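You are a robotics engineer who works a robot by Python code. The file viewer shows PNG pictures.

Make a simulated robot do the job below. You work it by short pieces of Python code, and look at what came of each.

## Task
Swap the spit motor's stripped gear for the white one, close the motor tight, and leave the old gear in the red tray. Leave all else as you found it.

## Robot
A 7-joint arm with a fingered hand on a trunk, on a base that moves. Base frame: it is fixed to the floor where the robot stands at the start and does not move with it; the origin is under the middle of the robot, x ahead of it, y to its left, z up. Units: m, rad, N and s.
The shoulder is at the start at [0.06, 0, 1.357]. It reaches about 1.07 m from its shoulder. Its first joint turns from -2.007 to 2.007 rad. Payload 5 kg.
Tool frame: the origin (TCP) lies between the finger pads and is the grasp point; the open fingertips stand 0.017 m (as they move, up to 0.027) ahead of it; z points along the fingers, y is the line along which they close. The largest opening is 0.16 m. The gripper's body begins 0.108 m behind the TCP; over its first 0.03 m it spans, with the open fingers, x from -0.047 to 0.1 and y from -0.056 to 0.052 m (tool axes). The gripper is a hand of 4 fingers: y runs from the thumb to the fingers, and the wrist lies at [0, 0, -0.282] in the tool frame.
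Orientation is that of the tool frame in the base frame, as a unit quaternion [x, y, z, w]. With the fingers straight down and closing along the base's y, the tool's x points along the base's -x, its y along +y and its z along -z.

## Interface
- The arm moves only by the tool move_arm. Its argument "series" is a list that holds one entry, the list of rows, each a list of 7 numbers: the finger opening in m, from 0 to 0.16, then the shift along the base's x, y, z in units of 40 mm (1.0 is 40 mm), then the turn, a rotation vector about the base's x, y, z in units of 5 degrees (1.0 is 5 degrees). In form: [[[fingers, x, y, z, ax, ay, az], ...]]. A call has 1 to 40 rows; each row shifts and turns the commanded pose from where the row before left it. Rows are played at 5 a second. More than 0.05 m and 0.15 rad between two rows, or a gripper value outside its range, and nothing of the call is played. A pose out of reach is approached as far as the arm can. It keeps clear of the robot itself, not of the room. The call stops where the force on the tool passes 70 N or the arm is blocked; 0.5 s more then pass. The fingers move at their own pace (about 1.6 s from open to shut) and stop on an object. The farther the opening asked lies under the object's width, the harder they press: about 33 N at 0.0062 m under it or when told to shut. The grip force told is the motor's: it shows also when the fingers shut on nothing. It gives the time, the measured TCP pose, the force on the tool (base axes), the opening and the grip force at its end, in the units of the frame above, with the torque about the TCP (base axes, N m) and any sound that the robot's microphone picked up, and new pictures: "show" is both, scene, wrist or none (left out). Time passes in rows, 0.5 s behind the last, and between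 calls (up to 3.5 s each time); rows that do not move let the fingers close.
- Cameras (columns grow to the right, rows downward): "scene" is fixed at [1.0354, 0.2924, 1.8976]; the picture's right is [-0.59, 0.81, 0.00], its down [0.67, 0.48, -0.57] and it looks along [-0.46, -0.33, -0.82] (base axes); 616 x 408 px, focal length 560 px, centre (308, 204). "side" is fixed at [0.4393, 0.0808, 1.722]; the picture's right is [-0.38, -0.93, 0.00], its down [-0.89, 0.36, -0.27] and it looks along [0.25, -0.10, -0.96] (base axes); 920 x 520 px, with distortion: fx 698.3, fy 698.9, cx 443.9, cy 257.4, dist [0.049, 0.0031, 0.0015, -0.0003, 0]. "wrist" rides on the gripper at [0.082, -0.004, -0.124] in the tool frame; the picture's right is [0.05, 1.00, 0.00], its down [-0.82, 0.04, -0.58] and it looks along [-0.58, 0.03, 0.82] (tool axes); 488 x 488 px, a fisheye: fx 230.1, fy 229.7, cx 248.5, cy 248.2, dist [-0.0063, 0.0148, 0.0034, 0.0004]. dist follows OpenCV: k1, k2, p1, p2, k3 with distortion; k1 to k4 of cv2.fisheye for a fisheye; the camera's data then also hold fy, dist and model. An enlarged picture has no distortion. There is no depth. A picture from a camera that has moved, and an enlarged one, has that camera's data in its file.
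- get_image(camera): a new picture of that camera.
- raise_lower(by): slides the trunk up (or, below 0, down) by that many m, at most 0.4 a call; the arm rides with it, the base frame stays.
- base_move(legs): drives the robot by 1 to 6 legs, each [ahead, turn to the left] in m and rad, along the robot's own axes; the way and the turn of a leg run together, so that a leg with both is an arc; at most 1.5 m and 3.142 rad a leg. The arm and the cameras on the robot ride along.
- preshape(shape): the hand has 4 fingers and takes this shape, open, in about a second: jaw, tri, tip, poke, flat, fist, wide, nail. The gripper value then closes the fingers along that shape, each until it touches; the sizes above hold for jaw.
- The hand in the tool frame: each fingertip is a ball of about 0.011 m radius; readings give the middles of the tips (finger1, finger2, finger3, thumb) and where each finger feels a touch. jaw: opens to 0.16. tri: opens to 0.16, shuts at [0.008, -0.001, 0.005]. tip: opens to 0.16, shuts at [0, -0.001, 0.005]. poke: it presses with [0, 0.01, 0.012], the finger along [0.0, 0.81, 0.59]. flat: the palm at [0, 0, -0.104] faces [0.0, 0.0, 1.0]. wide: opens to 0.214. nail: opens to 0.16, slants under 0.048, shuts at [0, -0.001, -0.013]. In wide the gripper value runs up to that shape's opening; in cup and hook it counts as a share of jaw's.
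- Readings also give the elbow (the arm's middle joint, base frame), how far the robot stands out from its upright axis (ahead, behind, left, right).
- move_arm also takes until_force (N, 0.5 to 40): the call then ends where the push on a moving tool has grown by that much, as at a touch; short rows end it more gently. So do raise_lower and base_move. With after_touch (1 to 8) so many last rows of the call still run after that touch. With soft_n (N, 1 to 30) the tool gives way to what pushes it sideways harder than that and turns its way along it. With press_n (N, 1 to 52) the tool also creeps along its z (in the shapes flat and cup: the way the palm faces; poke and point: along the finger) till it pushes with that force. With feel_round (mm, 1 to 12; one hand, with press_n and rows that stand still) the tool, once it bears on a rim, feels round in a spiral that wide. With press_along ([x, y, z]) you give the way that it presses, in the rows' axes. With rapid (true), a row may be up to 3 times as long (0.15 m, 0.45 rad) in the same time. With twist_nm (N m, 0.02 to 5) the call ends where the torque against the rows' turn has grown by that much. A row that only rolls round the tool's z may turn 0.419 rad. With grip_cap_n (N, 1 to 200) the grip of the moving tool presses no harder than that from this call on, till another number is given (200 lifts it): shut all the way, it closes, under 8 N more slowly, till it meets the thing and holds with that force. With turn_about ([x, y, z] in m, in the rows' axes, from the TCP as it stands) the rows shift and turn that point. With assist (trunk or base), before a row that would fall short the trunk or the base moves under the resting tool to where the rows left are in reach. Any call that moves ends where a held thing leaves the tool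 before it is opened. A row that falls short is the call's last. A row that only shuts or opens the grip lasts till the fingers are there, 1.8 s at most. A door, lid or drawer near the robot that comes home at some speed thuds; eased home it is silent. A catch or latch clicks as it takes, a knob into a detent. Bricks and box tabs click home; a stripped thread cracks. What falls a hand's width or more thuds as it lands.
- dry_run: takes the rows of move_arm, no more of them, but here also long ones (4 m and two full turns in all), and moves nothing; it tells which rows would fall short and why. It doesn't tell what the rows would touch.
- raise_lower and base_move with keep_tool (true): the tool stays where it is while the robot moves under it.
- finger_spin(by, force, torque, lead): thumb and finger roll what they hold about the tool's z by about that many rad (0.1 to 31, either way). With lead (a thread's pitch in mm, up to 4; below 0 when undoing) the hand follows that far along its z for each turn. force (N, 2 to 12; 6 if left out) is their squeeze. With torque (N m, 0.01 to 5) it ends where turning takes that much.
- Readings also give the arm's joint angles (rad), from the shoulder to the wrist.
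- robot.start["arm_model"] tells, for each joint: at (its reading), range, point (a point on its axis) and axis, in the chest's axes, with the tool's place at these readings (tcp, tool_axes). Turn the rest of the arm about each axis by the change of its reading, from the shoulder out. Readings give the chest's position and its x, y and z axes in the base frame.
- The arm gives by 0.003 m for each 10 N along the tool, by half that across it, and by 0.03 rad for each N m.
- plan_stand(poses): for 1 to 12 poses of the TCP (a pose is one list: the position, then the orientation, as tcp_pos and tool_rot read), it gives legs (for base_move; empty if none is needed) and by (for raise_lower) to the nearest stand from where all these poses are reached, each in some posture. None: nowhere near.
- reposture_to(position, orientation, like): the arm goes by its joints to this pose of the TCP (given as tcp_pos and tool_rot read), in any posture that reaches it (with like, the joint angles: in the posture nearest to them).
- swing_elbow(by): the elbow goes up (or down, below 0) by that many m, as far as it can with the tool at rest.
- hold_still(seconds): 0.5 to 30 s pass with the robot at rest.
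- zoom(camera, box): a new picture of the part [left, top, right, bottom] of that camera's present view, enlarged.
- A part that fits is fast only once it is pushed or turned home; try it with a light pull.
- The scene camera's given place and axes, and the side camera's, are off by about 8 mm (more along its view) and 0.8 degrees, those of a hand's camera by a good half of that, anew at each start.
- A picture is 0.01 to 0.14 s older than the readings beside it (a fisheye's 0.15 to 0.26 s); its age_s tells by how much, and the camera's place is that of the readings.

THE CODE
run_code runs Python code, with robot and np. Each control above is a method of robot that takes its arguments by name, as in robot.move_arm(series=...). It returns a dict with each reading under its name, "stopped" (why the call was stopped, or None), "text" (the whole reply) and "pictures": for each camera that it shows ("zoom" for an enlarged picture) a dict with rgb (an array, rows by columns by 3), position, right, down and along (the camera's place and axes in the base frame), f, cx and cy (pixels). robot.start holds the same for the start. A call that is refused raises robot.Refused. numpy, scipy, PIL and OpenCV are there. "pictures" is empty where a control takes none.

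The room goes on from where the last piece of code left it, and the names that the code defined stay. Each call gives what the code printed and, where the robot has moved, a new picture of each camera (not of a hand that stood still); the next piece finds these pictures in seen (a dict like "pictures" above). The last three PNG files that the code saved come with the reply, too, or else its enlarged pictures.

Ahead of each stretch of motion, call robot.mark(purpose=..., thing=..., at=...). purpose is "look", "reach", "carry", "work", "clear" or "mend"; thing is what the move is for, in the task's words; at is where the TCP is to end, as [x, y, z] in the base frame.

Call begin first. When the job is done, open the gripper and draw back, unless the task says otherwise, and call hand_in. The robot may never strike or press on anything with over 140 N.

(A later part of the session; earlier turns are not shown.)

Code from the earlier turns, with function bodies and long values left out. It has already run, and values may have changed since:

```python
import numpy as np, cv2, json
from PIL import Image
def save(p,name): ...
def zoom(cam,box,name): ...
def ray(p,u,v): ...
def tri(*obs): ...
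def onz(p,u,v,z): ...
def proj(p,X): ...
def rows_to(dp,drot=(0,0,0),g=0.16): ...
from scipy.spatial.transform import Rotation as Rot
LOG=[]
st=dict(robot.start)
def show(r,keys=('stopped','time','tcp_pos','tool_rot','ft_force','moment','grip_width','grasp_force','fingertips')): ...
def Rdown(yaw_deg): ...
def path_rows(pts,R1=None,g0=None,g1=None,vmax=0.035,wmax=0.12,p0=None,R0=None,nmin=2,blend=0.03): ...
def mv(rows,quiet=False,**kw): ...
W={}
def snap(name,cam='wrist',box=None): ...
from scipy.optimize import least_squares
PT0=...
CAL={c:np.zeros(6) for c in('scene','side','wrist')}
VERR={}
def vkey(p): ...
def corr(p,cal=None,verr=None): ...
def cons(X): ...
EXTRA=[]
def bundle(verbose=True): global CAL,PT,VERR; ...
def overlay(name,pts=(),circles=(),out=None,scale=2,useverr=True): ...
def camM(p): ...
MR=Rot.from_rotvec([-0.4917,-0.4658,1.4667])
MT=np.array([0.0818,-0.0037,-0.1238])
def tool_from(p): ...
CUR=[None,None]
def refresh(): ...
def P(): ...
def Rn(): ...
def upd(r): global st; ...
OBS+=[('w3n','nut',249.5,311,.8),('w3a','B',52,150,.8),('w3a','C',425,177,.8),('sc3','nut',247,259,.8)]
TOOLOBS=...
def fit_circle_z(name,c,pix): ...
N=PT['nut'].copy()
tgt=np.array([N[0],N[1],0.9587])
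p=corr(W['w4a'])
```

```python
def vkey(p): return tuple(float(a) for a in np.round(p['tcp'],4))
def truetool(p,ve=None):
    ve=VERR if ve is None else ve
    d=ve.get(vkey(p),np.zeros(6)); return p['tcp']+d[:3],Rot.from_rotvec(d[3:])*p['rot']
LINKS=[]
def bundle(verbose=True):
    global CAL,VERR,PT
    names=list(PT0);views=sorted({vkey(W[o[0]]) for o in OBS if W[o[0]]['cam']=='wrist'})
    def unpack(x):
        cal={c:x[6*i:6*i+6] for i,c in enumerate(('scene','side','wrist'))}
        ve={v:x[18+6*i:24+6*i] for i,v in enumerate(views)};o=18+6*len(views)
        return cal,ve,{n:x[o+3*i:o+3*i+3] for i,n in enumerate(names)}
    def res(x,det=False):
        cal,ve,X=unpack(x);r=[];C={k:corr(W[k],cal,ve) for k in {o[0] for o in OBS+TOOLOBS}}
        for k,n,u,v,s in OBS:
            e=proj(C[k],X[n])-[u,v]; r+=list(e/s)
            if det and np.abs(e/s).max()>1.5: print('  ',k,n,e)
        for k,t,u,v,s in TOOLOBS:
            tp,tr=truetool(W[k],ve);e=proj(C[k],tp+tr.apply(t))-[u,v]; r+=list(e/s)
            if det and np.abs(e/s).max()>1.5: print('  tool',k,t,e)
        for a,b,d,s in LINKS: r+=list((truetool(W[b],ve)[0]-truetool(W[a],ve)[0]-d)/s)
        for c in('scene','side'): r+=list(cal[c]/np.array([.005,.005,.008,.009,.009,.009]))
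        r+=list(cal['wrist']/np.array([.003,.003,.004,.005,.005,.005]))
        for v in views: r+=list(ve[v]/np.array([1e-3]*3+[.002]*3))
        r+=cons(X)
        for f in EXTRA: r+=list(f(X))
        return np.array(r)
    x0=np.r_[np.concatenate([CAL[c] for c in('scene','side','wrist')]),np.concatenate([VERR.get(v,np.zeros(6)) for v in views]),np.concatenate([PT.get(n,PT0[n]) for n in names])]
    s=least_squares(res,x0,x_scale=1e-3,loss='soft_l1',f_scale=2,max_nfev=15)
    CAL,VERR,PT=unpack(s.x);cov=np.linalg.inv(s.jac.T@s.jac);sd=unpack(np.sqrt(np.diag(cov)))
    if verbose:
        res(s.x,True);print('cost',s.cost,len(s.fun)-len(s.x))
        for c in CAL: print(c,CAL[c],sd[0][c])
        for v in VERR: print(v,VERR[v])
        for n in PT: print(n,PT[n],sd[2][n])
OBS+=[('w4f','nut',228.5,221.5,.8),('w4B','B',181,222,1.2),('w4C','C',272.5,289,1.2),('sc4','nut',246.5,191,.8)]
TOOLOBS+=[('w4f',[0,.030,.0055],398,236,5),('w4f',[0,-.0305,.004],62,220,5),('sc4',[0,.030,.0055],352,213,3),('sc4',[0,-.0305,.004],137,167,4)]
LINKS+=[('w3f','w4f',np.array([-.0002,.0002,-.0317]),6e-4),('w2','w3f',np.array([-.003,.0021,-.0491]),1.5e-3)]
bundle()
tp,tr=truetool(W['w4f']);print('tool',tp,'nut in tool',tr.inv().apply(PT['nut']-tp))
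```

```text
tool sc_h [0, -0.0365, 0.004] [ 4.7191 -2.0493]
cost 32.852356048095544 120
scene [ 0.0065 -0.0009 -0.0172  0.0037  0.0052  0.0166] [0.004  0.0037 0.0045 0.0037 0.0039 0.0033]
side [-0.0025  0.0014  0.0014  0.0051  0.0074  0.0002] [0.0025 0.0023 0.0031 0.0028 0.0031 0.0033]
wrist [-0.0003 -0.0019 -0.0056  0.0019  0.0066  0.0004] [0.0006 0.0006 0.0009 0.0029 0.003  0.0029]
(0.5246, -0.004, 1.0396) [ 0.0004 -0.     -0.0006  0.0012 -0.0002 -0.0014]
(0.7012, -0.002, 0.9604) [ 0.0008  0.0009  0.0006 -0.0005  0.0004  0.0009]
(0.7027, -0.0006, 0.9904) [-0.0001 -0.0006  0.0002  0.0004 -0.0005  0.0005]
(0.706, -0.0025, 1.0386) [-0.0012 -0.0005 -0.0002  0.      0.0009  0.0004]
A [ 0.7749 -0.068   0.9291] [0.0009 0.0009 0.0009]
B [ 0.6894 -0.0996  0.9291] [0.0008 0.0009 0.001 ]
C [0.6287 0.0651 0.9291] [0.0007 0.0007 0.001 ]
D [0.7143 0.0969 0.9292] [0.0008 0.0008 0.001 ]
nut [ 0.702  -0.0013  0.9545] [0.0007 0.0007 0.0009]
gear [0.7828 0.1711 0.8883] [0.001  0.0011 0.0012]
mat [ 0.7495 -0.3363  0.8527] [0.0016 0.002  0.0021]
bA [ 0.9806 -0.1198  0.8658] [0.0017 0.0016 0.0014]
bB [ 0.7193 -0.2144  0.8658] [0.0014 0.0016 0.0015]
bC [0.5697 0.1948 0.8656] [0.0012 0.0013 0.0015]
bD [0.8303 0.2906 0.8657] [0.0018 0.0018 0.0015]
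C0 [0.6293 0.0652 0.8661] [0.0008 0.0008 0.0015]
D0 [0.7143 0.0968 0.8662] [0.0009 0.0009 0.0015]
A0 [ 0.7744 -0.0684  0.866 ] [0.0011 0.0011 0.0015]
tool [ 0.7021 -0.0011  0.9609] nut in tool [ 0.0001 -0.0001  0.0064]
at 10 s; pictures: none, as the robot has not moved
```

```python
def row(g,d=(0,0,0),w=(0,0,0)): return [g]+list(np.array(d,float)/0.04)+list(np.degrees(w)/5)
r=mv([row(.038,(0,0,-.0023))],quiet=True);print(P(),r['tcp_pos'],r['ft_force'])
robot.mark(purpose='work',thing="spit motor's nut",at=[.702,-.001,.960])
r=upd(robot.finger_spin(by=-6.3,force=8,lead=-1.0));print(r['text']);print(P())
p=snap('w5f',box=[190,185,310,305])
p=snap('sc5','scene',box=[245,270,335,330])
```

```text
[ 0.7017 -0.0013  0.9568] [0.6997, -0.0003, 0.9579] [-0.3, -0.2, 0.0]
time: 51.1
tcp_pos: [0.6993, -0.0016, 0.9575]
tool_rot: [-0.187, 0.982, 0.014, -0.002]
ft_force: [-0.3, -0.6, -0.5]
mean force: [-0.24, -0.1, 0.03]
moment: [-0.01, -0.01, 0.03]
grip_width: 0.0302
grasp_force: 0.1
shape: tip
fingertips: [[0.0304, 0.124, -0.0142], [-0.0001, 0.026, 0.0077], [-0.0299, 0.1221, -0.0128], [-0.0003, -0.0283, 0.0043]]
joint angles: [0.297, 0.822, 0.316, 2.035, -0.689, 0.44, -1.588]
elbow: [0.5375, -0.0791, 1.594]
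trunk travel left (down, up): [-0.966, 0.024]
robot x, y, heading: [0.179, -0.0016, -0.0]
stands out: [0.584, 0.302, 0.345, 0.345]
chest position: [0.1798, -0.0001, 1.3581]
chest axes: [[1.0, 0.0, -0.0001], [0.0, 1.0, 0.0], [0.0001, 0.0, 1.0]]
fingers rolled: -6.301
strokes: 4
[ 0.7019 -0.0025  0.959 ]
at 51 s; pictures: scene, wrist, side, w5f.png, sc5.png
```

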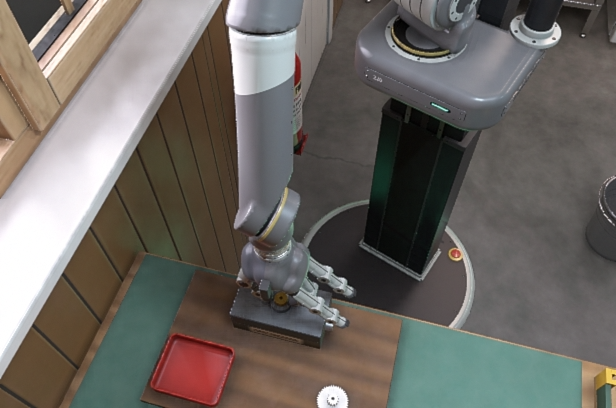

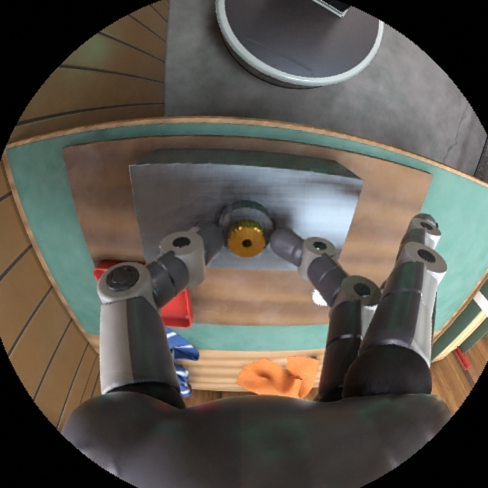

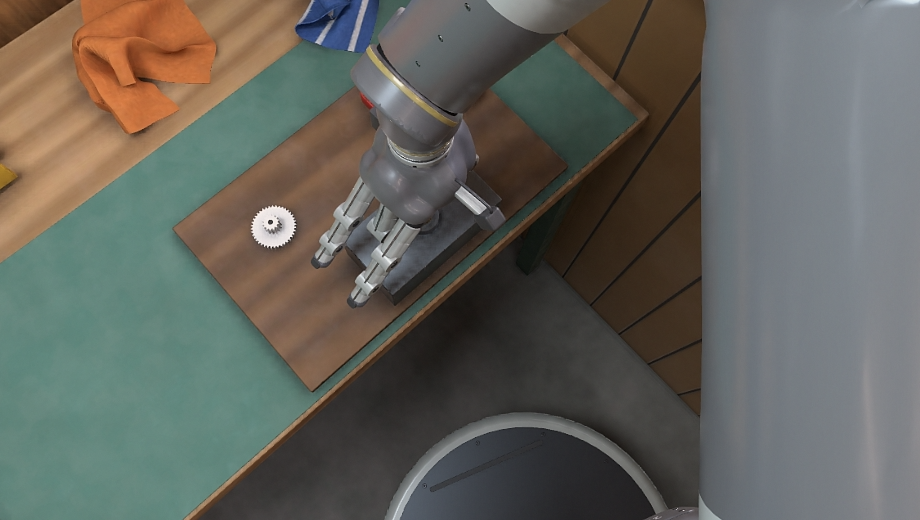

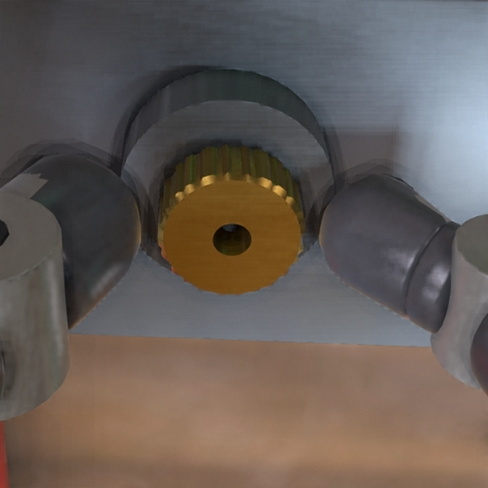

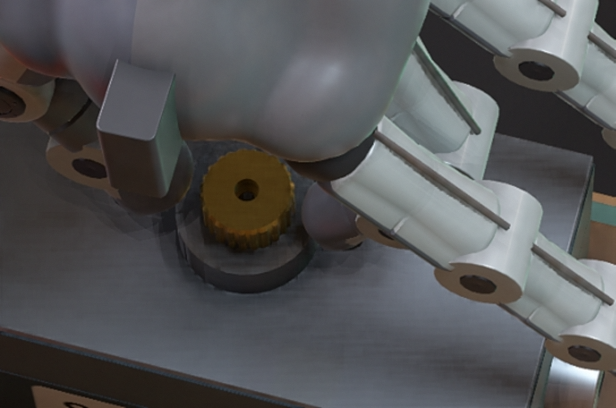

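```python
p=snap('sc5b','scene',box=[215,255,355,365])
a=W['z2']['rgb'];b=p['rgb']
Image.fromarray(np.vstack([np.hstack([a,b]),np.hstack([W['sc4']['rgb'],W['sc5']['rgb']])])).save('cmp.png')
p=snap('sd5','side',box=[330,220,420,315])
Image.fromarray(np.vstack([W['b3']['rgb'],p['rgb']])).save('cmp2.png')
p=snap('w5n',box=[211,200,281,270])
print((Rn()*Rdown(21).inv()).as_rotvec())
```

```text
[0.0249 0.0104 0.0084]
at 51 s; pictures: sd5.png, cmp2.png, w5n.png
```

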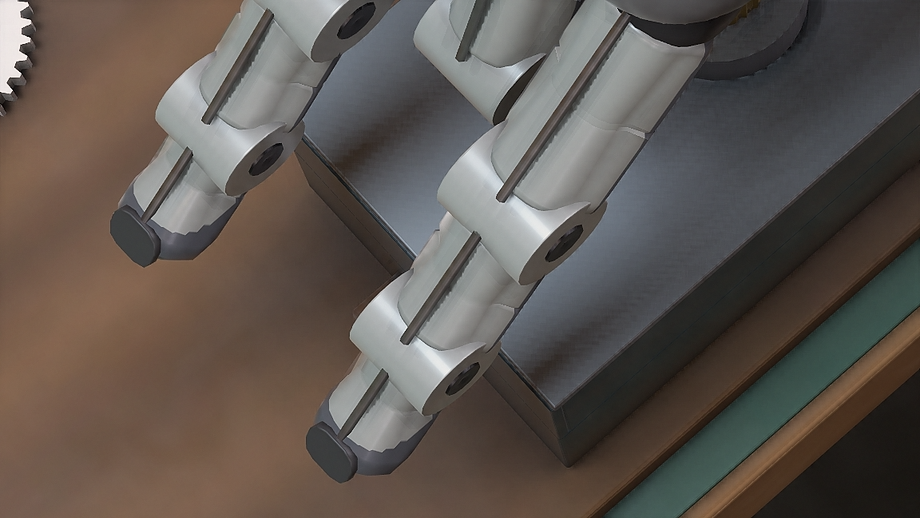

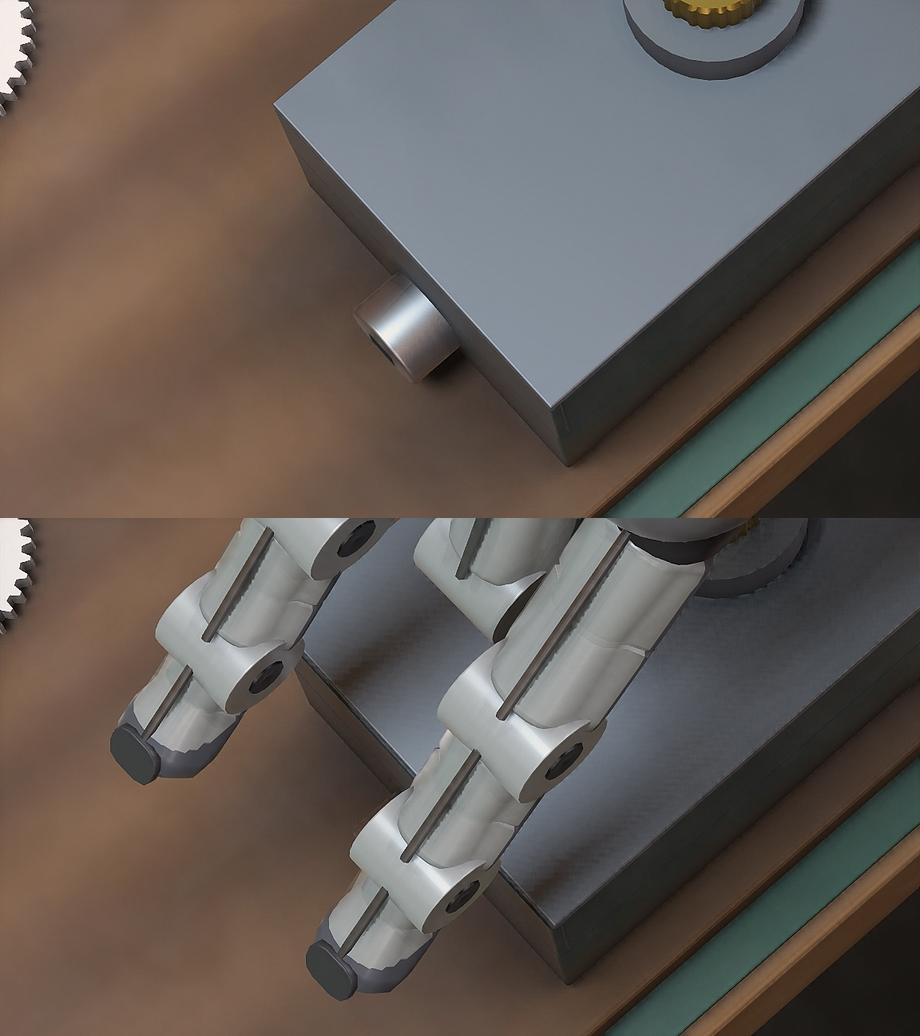

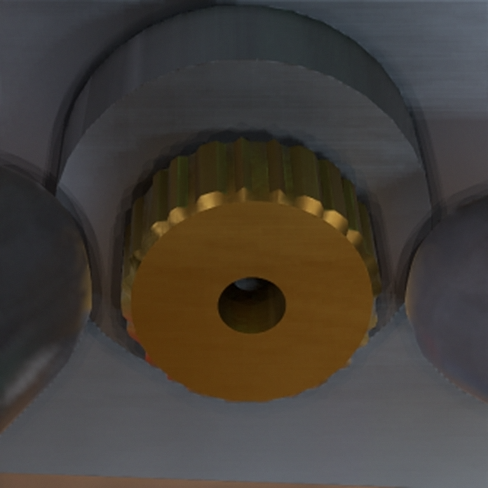

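```python
p=snap('sc5c','scene',box=[245,275,317,325])
def brass_top(p):
    im=cv2.GaussianBlur(p['rgb'].astype(np.float32),(0,0),1.0);return im
def crop(p,c,h=90,s=4):
    x,y=int(c[0]),int(c[1]);return cv2.resize(p['rgb'][y-h:y+h,x-h:x+h],None,fx=s,fy=s,interpolation=cv2.INTER_CUBIC)
A=crop(W['a2'],(308,200),75);B=crop(p,(308,200),75)
B=np.clip(B.astype(float)*1.3,0,255).astype(np.uint8)
Image.fromarray(np.hstack([A,B])).save('cmp.png')
for dz in (0,.001,.002): print(proj(corr(p),PT['nut']+[0,0,dz]))
```

```text
[307.9349 188.5241]
[307.7386 186.6327]
[307.542  184.7383]
at 51 s; pictures: sc5c.png, cmp.png
```

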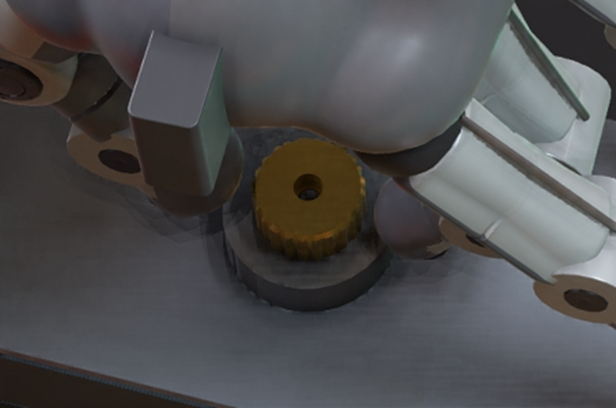

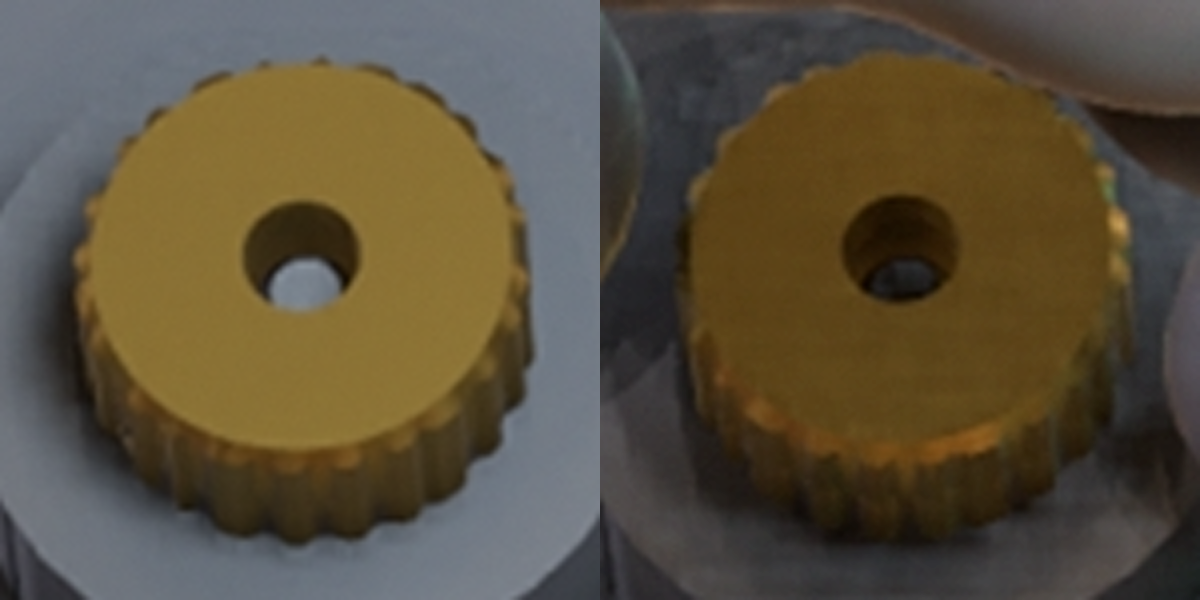

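```python
robot.mark(purpose='work',thing="spit motor's nut",at=[.702,-.001,.964])
r=upd(robot.finger_spin(by=-31,force=6,lead=-0.9));print(r['text']);print(P(),(Rn()*Rdown(21).inv()).as_rotvec())
p=snap('w6f',box=[190,185,310,305])
p=snap('sc6','scene',box=[245,275,317,325])
```

```text
time: 122.2
tcp_pos: [0.7005, -0.0013, 0.9616]
tool_rot: [0.78, -0.625, -0.016, -0.001]
ft_force: [-0.1, 0.4, -0.4]
mean force: [-0.14, -0.03, -0.04]
moment: [-0.01, 0.02, 0.0]
grip_width: 0.0288
grasp_force: 0.0
shape: tip
fingertips: [[0.0292, 0.1248, -0.0149], [-0.0001, 0.0259, 0.0074], [-0.0291, 0.1235, -0.014], [-0.0003, -0.0283, 0.0043]]
joint angles: [0.555, 0.922, 0.623, 2.023, -1.166, 0.653, -2.742]
elbow: [0.5288, -0.1515, 1.565]
trunk travel left (down, up): [-0.966, 0.024]
robot x, y, heading: [0.179, -0.0016, -0.0]
stands out: [0.604, 0.302, 0.345, 0.345]
chest position: [0.1798, -0.0002, 1.3581]
chest axes: [[1.0, 0.0, -0.0001], [0.0, 1.0, 0.0], [0.0001, 0.0, 1.0]]
fingers rolled: -17.104
strokes: 6
[ 0.7014 -0.0015  0.9613] [0.0346 0.0038 1.4242]
at 122 s; pictures: scene, wrist, side, w6f.png, sc6.png
```

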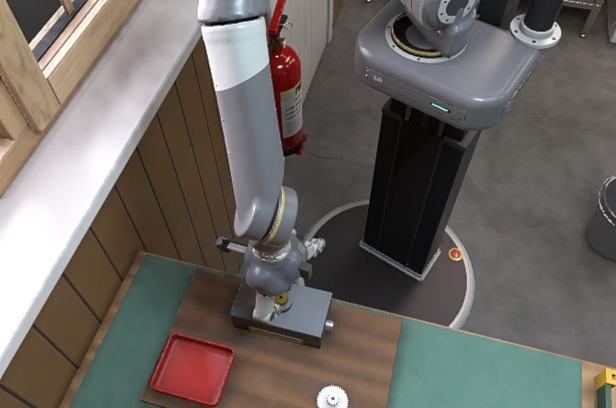

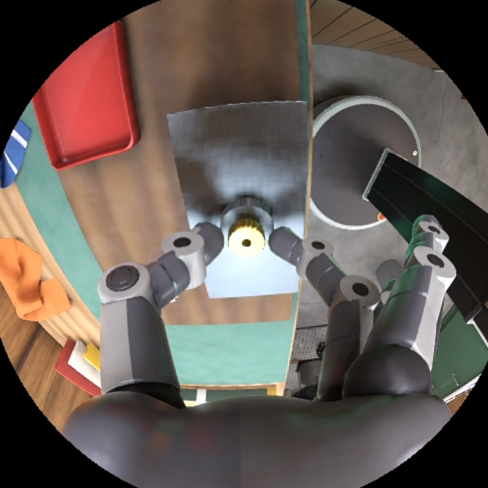

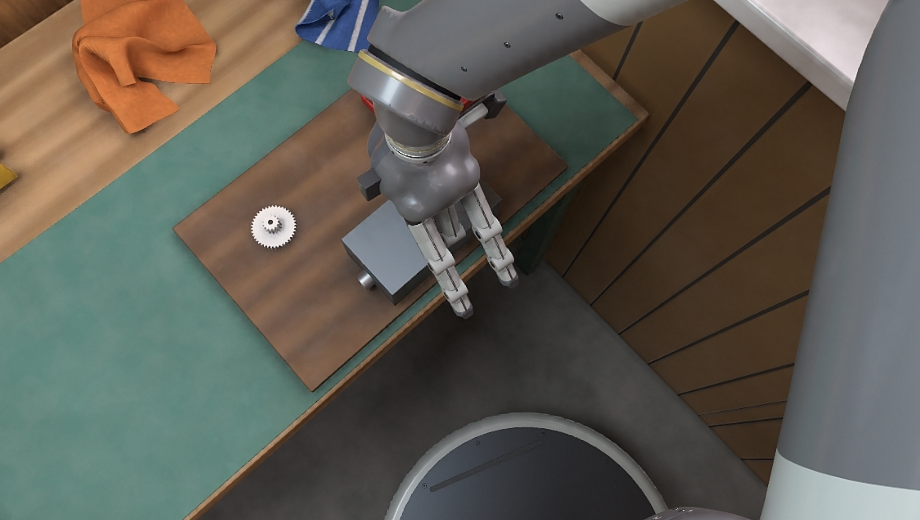

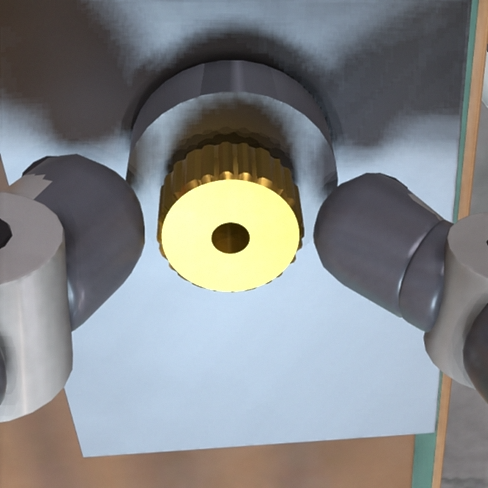

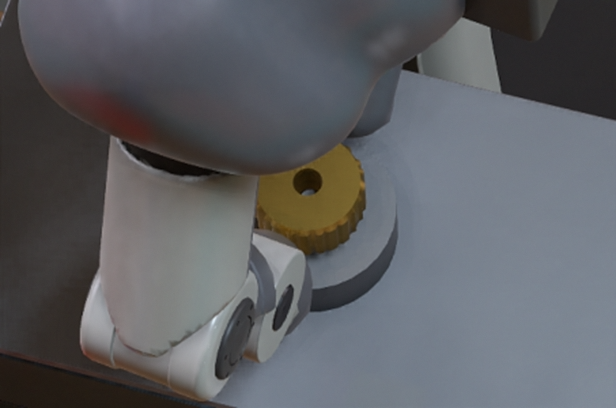

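```python
snap('w6a',box=[150,85,320,255]);snap('w6b',box=[140,270,320,400]);snap('w6c',box=[20,10,190,200])
print(W['w6f']['tcp'])
p=corr(W['w6f']);print(proj(p,PT['nut']+[0,0,.0037]),proj(p,PT['C']),proj(p,PT['D']))
p=corr(W['w6a']);print(proj(p,PT['A']),proj(p,PT['B']))
p=corr(W['w6b']);print(proj(p,PT['bC']),proj(p,PT['bD']))
```

```text
[ 0.7014 -0.0015  0.9613]
[225.3796 233.2612] [428.199 430.06 ] [ 79.8631 455.2383]
[ 70.4229 123.2077] [431.9405  88.0797]
[393.9128 170.3776] [ 27.055  194.6219]
at 122 s; pictures: w6a.png, w6b.png, w6c.png
```

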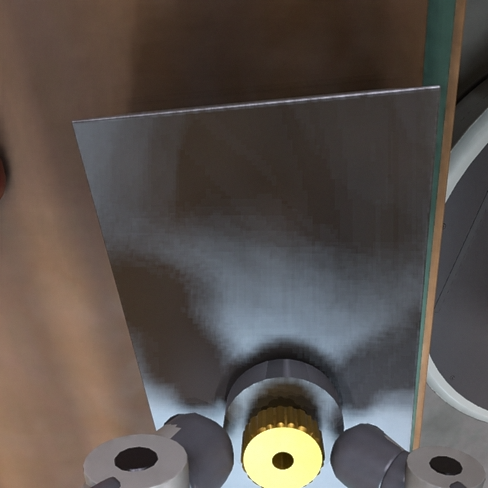

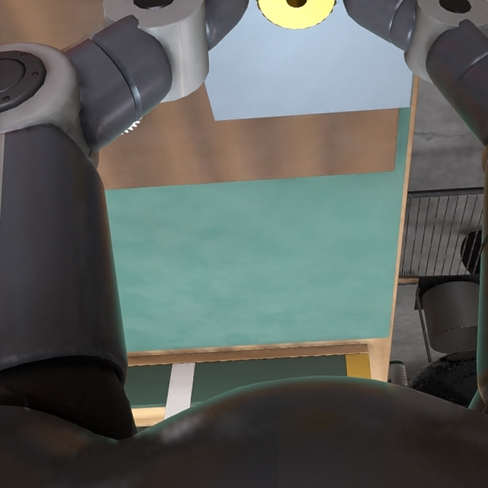

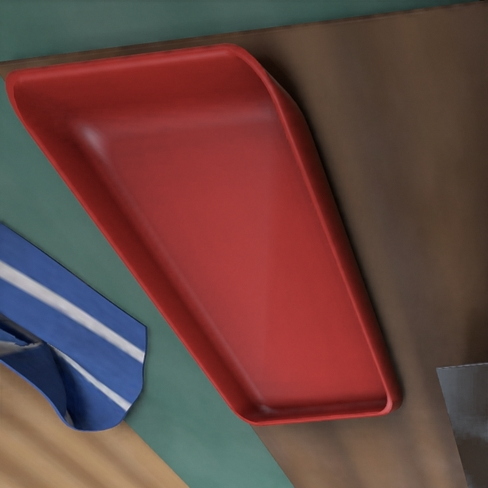

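```python
robot.mark(purpose='work',thing="spit motor's nut",at=[.702,-.001,.965])
r=upd(robot.finger_spin(by=-31,force=6,lead=-1.0));print(r['text']);print(P(),(Rn()*Rdown(21).inv()).as_rotvec())
p=snap('w7f',box=[190,185,310,305])
p=snap('sc7','scene',box=[245,275,317,325])
```

```text
time: 139.3
tcp_pos: [0.6993, -0.0005, 0.9658]
tool_rot: [0.781, -0.624, -0.016, -0.001]
ft_force: [-0.6, -0.4, -1.1]
moment: [0.02, 0.01, -0.03]
grip_width: 0.0207
grasp_force: 6.0
shape: tip
fingertips: [[0.0306, 0.0945, 0.0039], [-0.0009, 0.0208, 0.0073], [-0.0299, 0.0939, 0.0038], [0.0003, -0.0234, 0.0039]]
touch: [-, [0.0009, 0.0125, 0.0058], -, [-0.0007, -0.0119, 0.0038]]
joint angles: [0.56, 0.911, 0.63, 2.028, -1.159, 0.66, -2.752]
elbow: [0.5297, -0.1553, 1.5688]
trunk travel left (down, up): [-0.966, 0.024]
robot x, y, heading: [0.179, -0.0016, -0.0]
stands out: [0.6, 0.302, 0.345, 0.345]
chest position: [0.1799, -0.0001, 1.3581]
chest axes: [[1.0, 0.0001, -0.0002], [-0.0001, 1.0, 0.0], [0.0002, 0.0, 1.0]]
fingers rolled: -3.142
strokes: 2
stopped: it has come off its thread and is still held
[ 0.7014 -0.0011  0.9662] [0.0331 0.004  1.4263]
at 139 s; pictures: scene, wrist, side, w7f.png, sc7.png
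```

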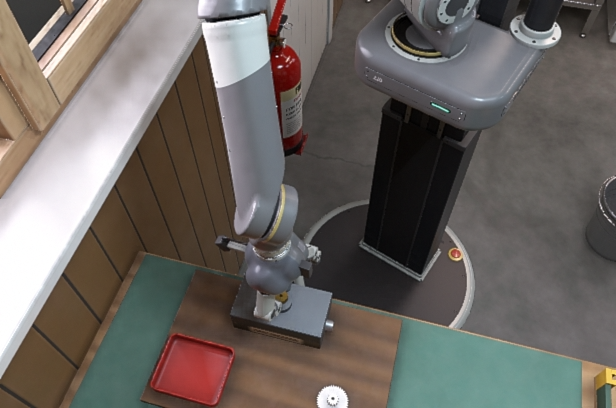

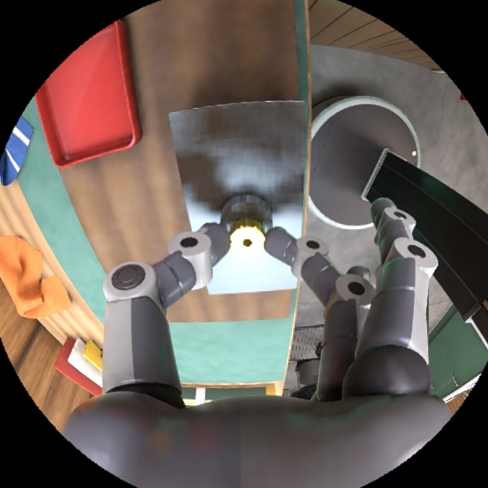

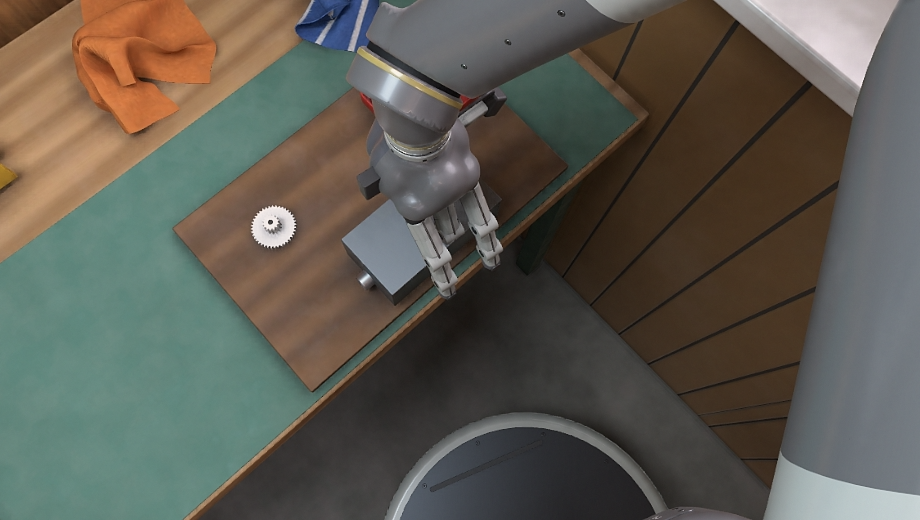

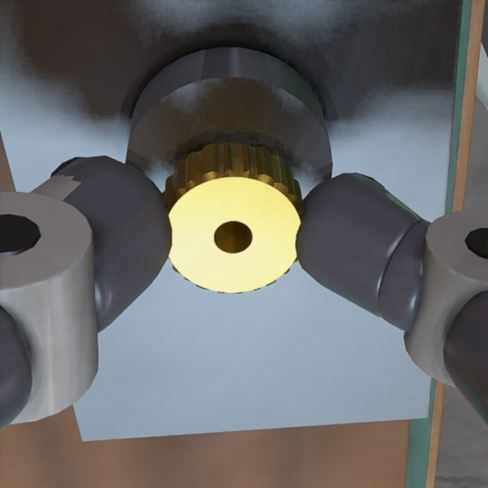

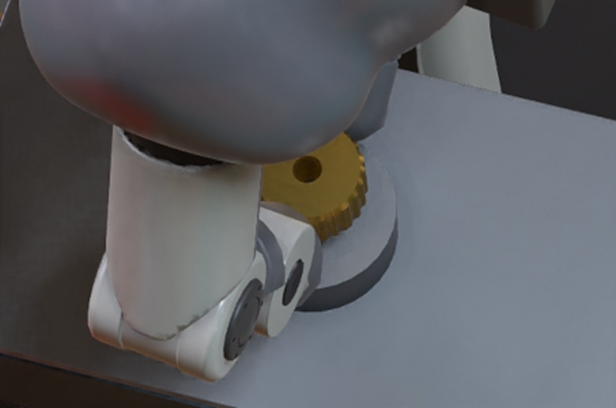

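```python
OBS+=[('w6b','bC',395,171,2)]
M0=PT['nut'][:2].copy(); ev=(PT['C']-PT['B']+PT['D']-PT['A'])[:2]; ev/=np.linalg.norm(ev); eu=np.array([ev[1],-ev[0]])
YAW=np.degrees(np.arctan2(eu[1],eu[0]));print(YAW,np.linalg.norm(PT['C']-PT['B']),np.linalg.norm(PT['A']-PT['B']))
def uv(u,v,z): return np.r_[M0+u*eu+v*ev,z]
def touv(X): return np.r_[(X[:2]-M0)@eu,(X[:2]-M0)@ev,X[2]]
def in_tool(name,u,v,ztool):
    p=corr(W[name],None,{});o,d=ray(p,u,v);o=p['rot'].inv().apply(o-p['tcp']);d=p['rot'].inv().apply(d);return o+d*(ztool-o[2])/d[2]
for z in (.002,.003,.004,.005): print(in_tool('w7f',233,237.5,z),np.linalg.norm(in_tool('w7f',233,177,z)-in_tool('w7f',233,292,z)))
NUTP=uv(0.0,0.175,0.866)
robot.mark(purpose='carry',thing="spit motor's nut",at=list(NUTP+[0,0,.017]))
p0=P()
rows=path_rows([p0+[0,0,.03],np.r_[NUTP[:2],p0[2]+.025],NUTP+[0,0,.028]],Rdown(100),g1=0.0,vmax=0.025,blend=0.04)
print(robot.dry_run(series=[rows])['text'])
r=mv(rows,grip_cap_n=6);print(P())
p=snap('w8f',box=[190,185,310,305])
```

```text
20.21182493911214 0.17551929598855592 0.09114218937062317
[-0.0001  0.0006  0.002 ] 0.024193310497856405
[-0.0008  0.0007  0.003 ] 0.02438041700572182
[-0.0015  0.0007  0.004 ] 0.024567523513587212
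[-0.0021  0.0007  0.005 ] 0.02475463002145264
every row is in reach
fingertips at the last pose, as now bent (base frame): [[0.553, 0.117, 0.889], [0.62, 0.159, 0.888], [0.543, 0.176, 0.891], [0.664, 0.167, 0.891]]
time: 143.1
tcp_pos: [0.6398, 0.1626, 0.8941]
tool_rot: [0.768, -0.641, 0.001, -0.002]
ft_force: [-0.7, 0.7, -0.4]
moment: [0.02, -0.01, 0.0]
grip_width: 0.0207
grasp_force: 6.6
shape: tip
fingertips: [[0.0306, 0.0945, 0.0039], [-0.0009, 0.0208, 0.0073], [-0.0299, 0.0939, 0.0038], [0.0003, -0.0234, 0.0039]]
touch: [-, [0.0008, 0.0132, 0.0055], -, [-0.0012, -0.0126, 0.0043]]
joint angles: [0.031, 1.002, 0.445, 2.066, -1.391, 0.447, -1.957]
elbow: [0.5858, 0.0055, 1.533]
joints allow a turn about the tool's z of: [6.283, -1.047]
trunk travel left (down, up): [-0.966, 0.024]
robot x, y, heading: [0.179, -0.0016, -0.0]
stands out: [0.539, 0.302, 0.345, 0.345]
chest position: [0.1796, 0.0003, 1.3578]
chest axes: [[1.0, 0.0001, 0.0001], [-0.0001, 1.0, -0.0004], [-0.0001, 0.0004, 1.0]]
[0.6427 0.1632 0.8942]
at 143 s; pictures: scene, wrist, side, w8f.png
```

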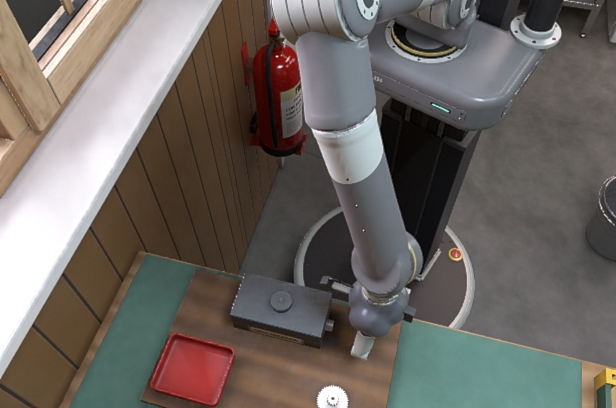

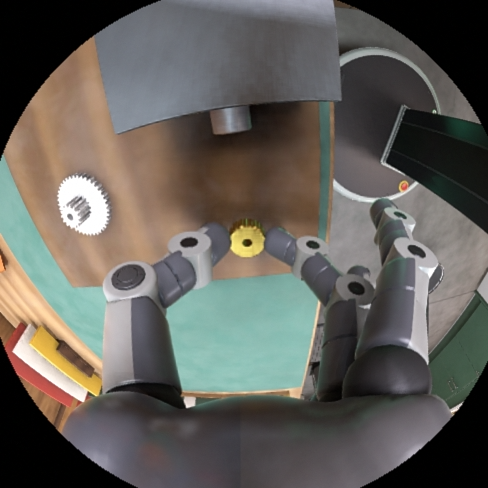

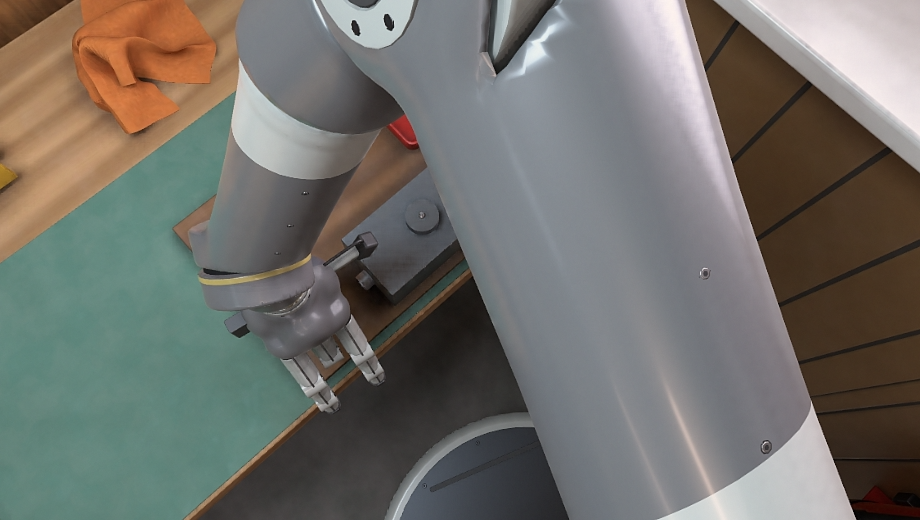

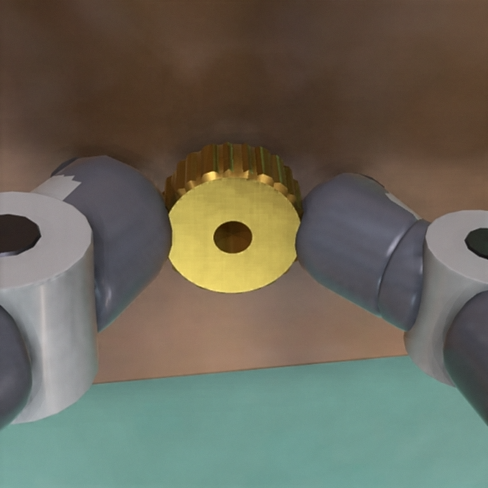

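```python
r=mv([row(0,(0,0,-.003))]*2+[row(0,(0,0,-.0015))]*7,until_force=2.0);print(P())
p=snap('w9f',box=[190,185,310,305])
p=snap('sd9','side',box=[375,175,467,255])
```

```text
time: 145.1
tcp_pos: [0.6412, 0.1619, 0.8842]
tool_rot: [0.768, -0.641, 0.001, -0.002]
ft_force: [-0.3, 0.3, 1.3]
moment: [-0.04, 0.03, -0.01]
grip_width: 0.0211
grasp_force: 6.1
shape: tip
fingertips: [[0.0306, 0.0945, 0.0039], [0.0002, 0.0212, 0.006], [-0.0299, 0.0939, 0.0038], [0.0003, -0.0234, 0.0039]]
touch: [-, [0.001, 0.0139, 0.0077], -, [-0.0001, -0.0137, 0.0049]]
joint angles: [0.014, 1.025, 0.426, 2.053, -1.412, 0.431, -1.929]
elbow: [0.5904, 0.0128, 1.5279]
joints allow a turn about the tool's z of: [6.283, -1.047]
trunk travel left (down, up): [-0.966, 0.024]
robot x, y, heading: [0.179, -0.0016, -0.0]
stands out: [0.54, 0.302, 0.345, 0.345]
chest position: [0.1797, -0.0001, 1.3577]
chest axes: [[1.0, 0.0, 0.0], [0.0, 1.0, -0.0001], [0.0, 0.0001, 1.0]]
stopped in row 7: the force on the tool changed by as much as was asked; the commanded pose now lies on the row's line, as far along as the tool got
[0.6424 0.1636 0.8841]
at 145 s; pictures: scene, wrist, side, w9f.png, sd9.png
```

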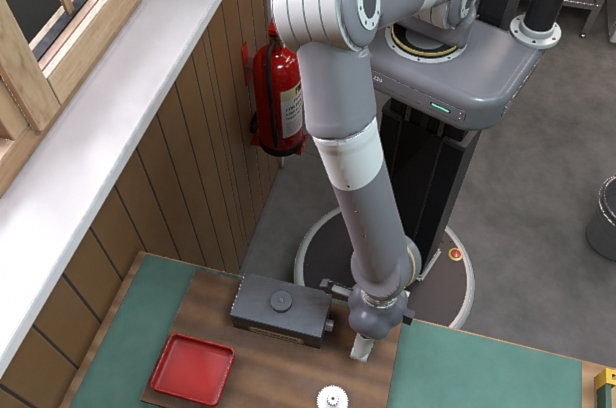

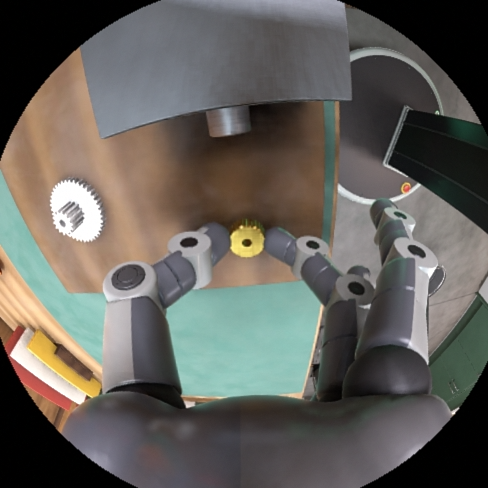

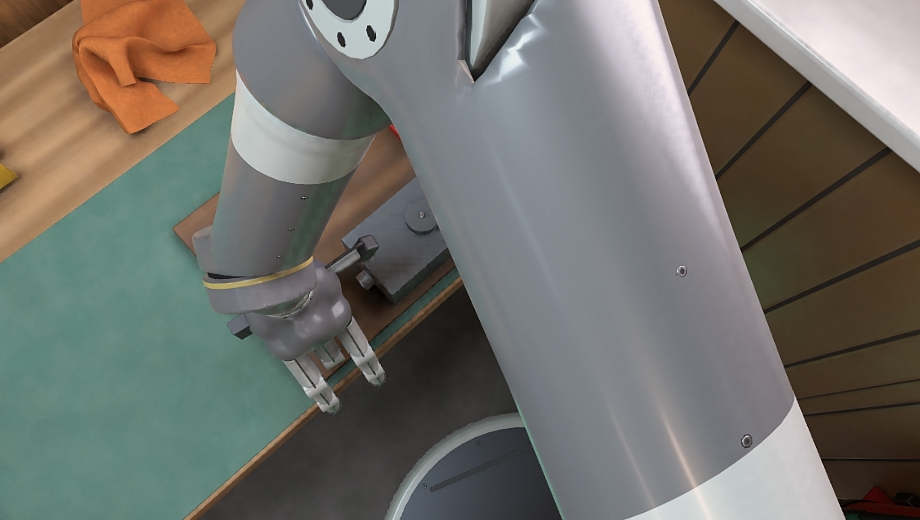

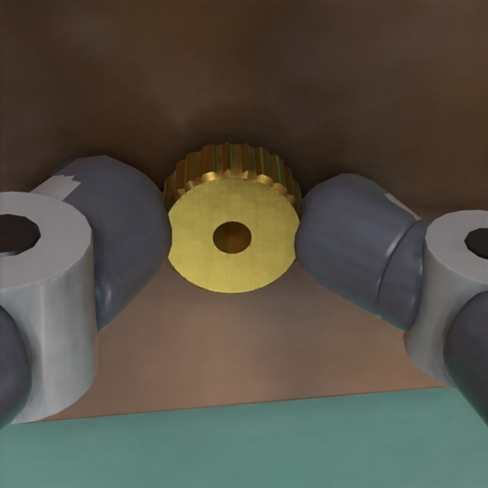

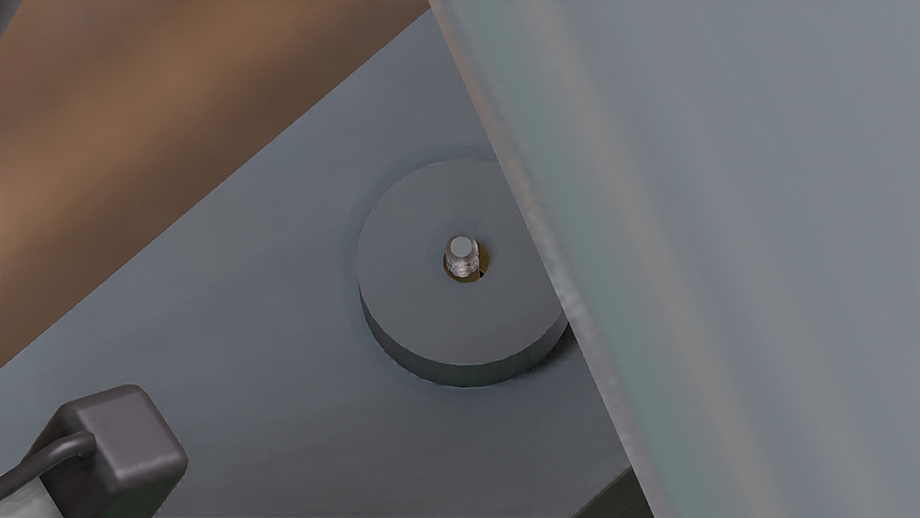

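```python
BOSS=onz(corr(W['sd9']),467,262,0.9424);print('boss',BOSS,touv(BOSS))
print('stud',tri((corr(W['a1']),461.5,246),(corr(W['a2']),309.5,197)))
def Rg(yaw,roll=-0.04): return Rdown(yaw)*Rot.from_rotvec([roll,0,0])
robot.mark(purpose='clear',thing="spit motor's nut",at=list(P()+[0,0,.04]))
r=mv([row(.04)],quiet=True);print(r['grip_width'])
snap('w10f',box=[190,185,310,305])
robot.mark(purpose='reach',thing="spit motor's lid",at=[BOSS[0],BOSS[1],0.947])
p0=P()
rows=path_rows([[p0[0],p0[1],1.0],[BOSS[0],BOSS[1],1.0],[BOSS[0],BOSS[1],0.965]],Rg(100),g0=0.04,g1=0.056,vmax=0.03,blend=0.04)
print(robot.dry_run(series=[rows])['text'])
r=mv(rows);print(P())
p=snap('w11f',box=[180,175,320,315])
```

```text
boss [ 0.7012 -0.0018  0.9424] [-0.0009 -0.0002  0.9424]
stud (array([ 0.7019, -0.0012,  0.95  ]), [np.float64(8.75554405592931e-06), np.float64(8.755544055943407e-06)])
0.0438
every row is in reach
fingertips at the last pose, as now bent (base frame): [[0.587, -0.053, 0.981], [0.668, -0.008, 0.96], [0.573, 0.005, 0.984], [0.732, 0.003, 0.959]]
time: 150.1
tcp_pos: [0.6999, -0.0028, 0.9646]
tool_rot: [0.768, -0.64, -0.013, 0.016]
ft_force: [-0.5, 0.3, -0.3]
moment: [0.01, -0.03, 0.02]
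grip_width: 0.0551
grasp_force: 0.2
shape: tip
fingertips: [[0.0293, 0.1247, -0.0156], [-0.0004, 0.0383, 0.0062], [-0.03, 0.1254, -0.0154], [0.0002, -0.0395, 0.0041]]
joint angles: [0.511, 0.904, 0.595, 2.014, -1.134, 0.679, -2.719]
elbow: [0.5336, -0.1378, 1.5688]
joints allow a turn about the tool's z of: [6.283, -0.349]
trunk travel left (down, up): [-0.966, 0.024]
robot x, y, heading: [0.179, -0.0016, -0.0]
stands out: [0.611, 0.302, 0.345, 0.345]
chest position: [0.1798, -0.0002, 1.3577]
chest axes: [[1.0, 0.0, -0.0001], [0.0, 1.0, 0.0], [0.0001, 0.0, 1.0]]
[ 0.7007 -0.0016  0.9651]
at 150 s; pictures: scene, wrist, side, w10f.png, w11f.png
```

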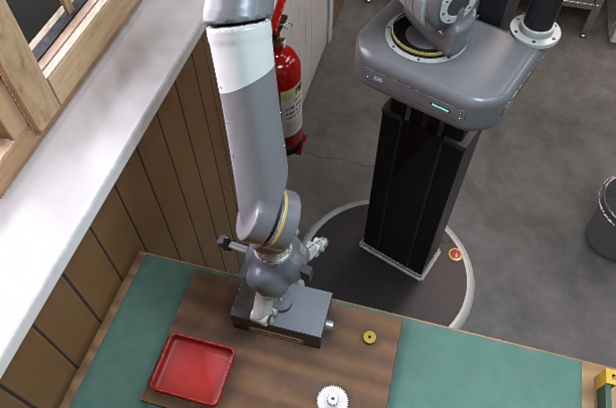

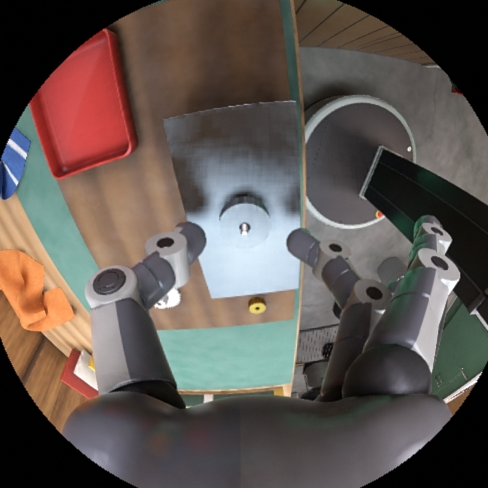

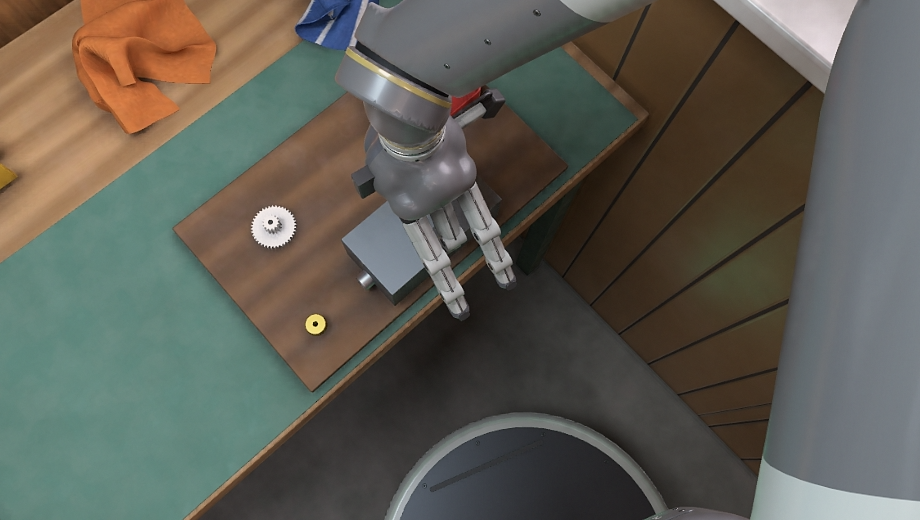

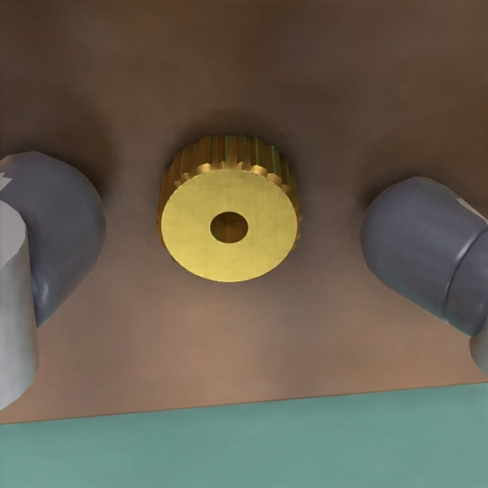

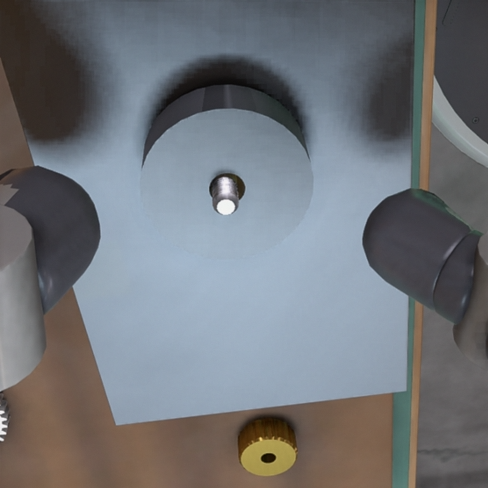

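```python
STUD=np.array([0.7019,-0.0012,0.95])
s=onz(corr(W['w11f']),225.5,207,STUD[2]);print('stud seen',s,'-> pose error',STUD-s)
Ptrue=P()+(STUD-s);print(Ptrue)
d=np.array([STUD[0]-0.0003,STUD[1],0.9462])-Ptrue;print(d)
r=mv(path_rows([P()+d],None,g1=0.054,vmax=0.008),until_force=3);print(P())
r=mv([row(0.0)],grip_cap_n=16);print(P())
p=snap('w12f',box=[180,175,320,315])
```

```text
stud seen [ 0.7013 -0.0011  0.95  ] -> pose error [ 0.0006 -0.0001  0.    ]
[ 0.7013 -0.0017  0.9651]
[ 0.0003  0.0005 -0.0189]
time: 151.7
tcp_pos: [0.7002, -0.0022, 0.9487]
tool_rot: [0.769, -0.639, -0.012, 0.016]
ft_force: [0.6, 0.1, 0.4]
moment: [0.06, -0.09, 0.02]
grip_width: 0.0551
grasp_force: 0.0
shape: tip
fingertips: [[0.0293, 0.1247, -0.0156], [-0.0004, 0.0383, 0.0062], [-0.03, 0.1254, -0.0154], [0.0002, -0.0395, 0.0041]]
touch: [-, -, -, [-0.0033, -0.0451, 0.0182]]
joint angles: [0.489, 0.934, 0.565, 2.004, -1.157, 0.648, -2.684]
elbow: [0.5443, -0.1376, 1.5618]
joints allow a turn about the tool's z of: [6.283, -0.349]
trunk travel left (down, up): [-0.966, 0.024]
robot x, y, heading: [0.179, -0.0016, -0.0]
stands out: [0.611, 0.302, 0.345, 0.345]
chest position: [0.1796, -0.0001, 1.3577]
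chest axes: [[1.0, 0.0001, 0.0], [-0.0001, 1.0, 0.0], [0.0, 0.0, 1.0]]
stopped in row 4: the force on the tool changed by as much as was asked; the commanded pose now lies on the row's line, as far along as the tool got
[ 0.7016 -0.0003  0.9475]
time: 153.0
tcp_pos: [0.7, -0.0025, 0.9488]
tool_rot: [0.768, -0.641, -0.012, 0.016]
ft_force: [-1.1, -0.1, 0.8]
mean force: [0.06, 0.16, 0.88]
moment: [0.01, -0.02, -0.04]
grip_width: 0.0339
grasp_force: 15.3
shape: tip
fingertips: [[0.0307, 0.1201, -0.0109], [-0.0001, 0.0263, 0.0057], [-0.0298, 0.1201, -0.0112], [0.0, -0.0302, 0.0039]]
touch: [-, [0.0008, 0.0183, 0.0086], -, [-0.001, -0.0204, 0.0059]]
joint angles: [0.489, 0.934, 0.567, 2.004, -1.157, 0.649, -2.684]
elbow: [0.5443, -0.1376, 1.5618]
joints allow a turn about the tool's z of: [6.283, -0.349]
trunk travel left (down, up): [-0.966, 0.024]
robot x, y, heading: [0.179, -0.0016, -0.0]
stands out: [0.605, 0.302, 0.345, 0.345]
chest position: [0.1797, -0.0002, 1.3577]
chest axes: [[1.0, 0.0, 0.0], [0.0, 1.0, 0.0], [0.0, 0.0, 1.0]]
[ 0.7015 -0.0005  0.9476]
at 153 s; pictures: scene, wrist, side, w12f.png
```

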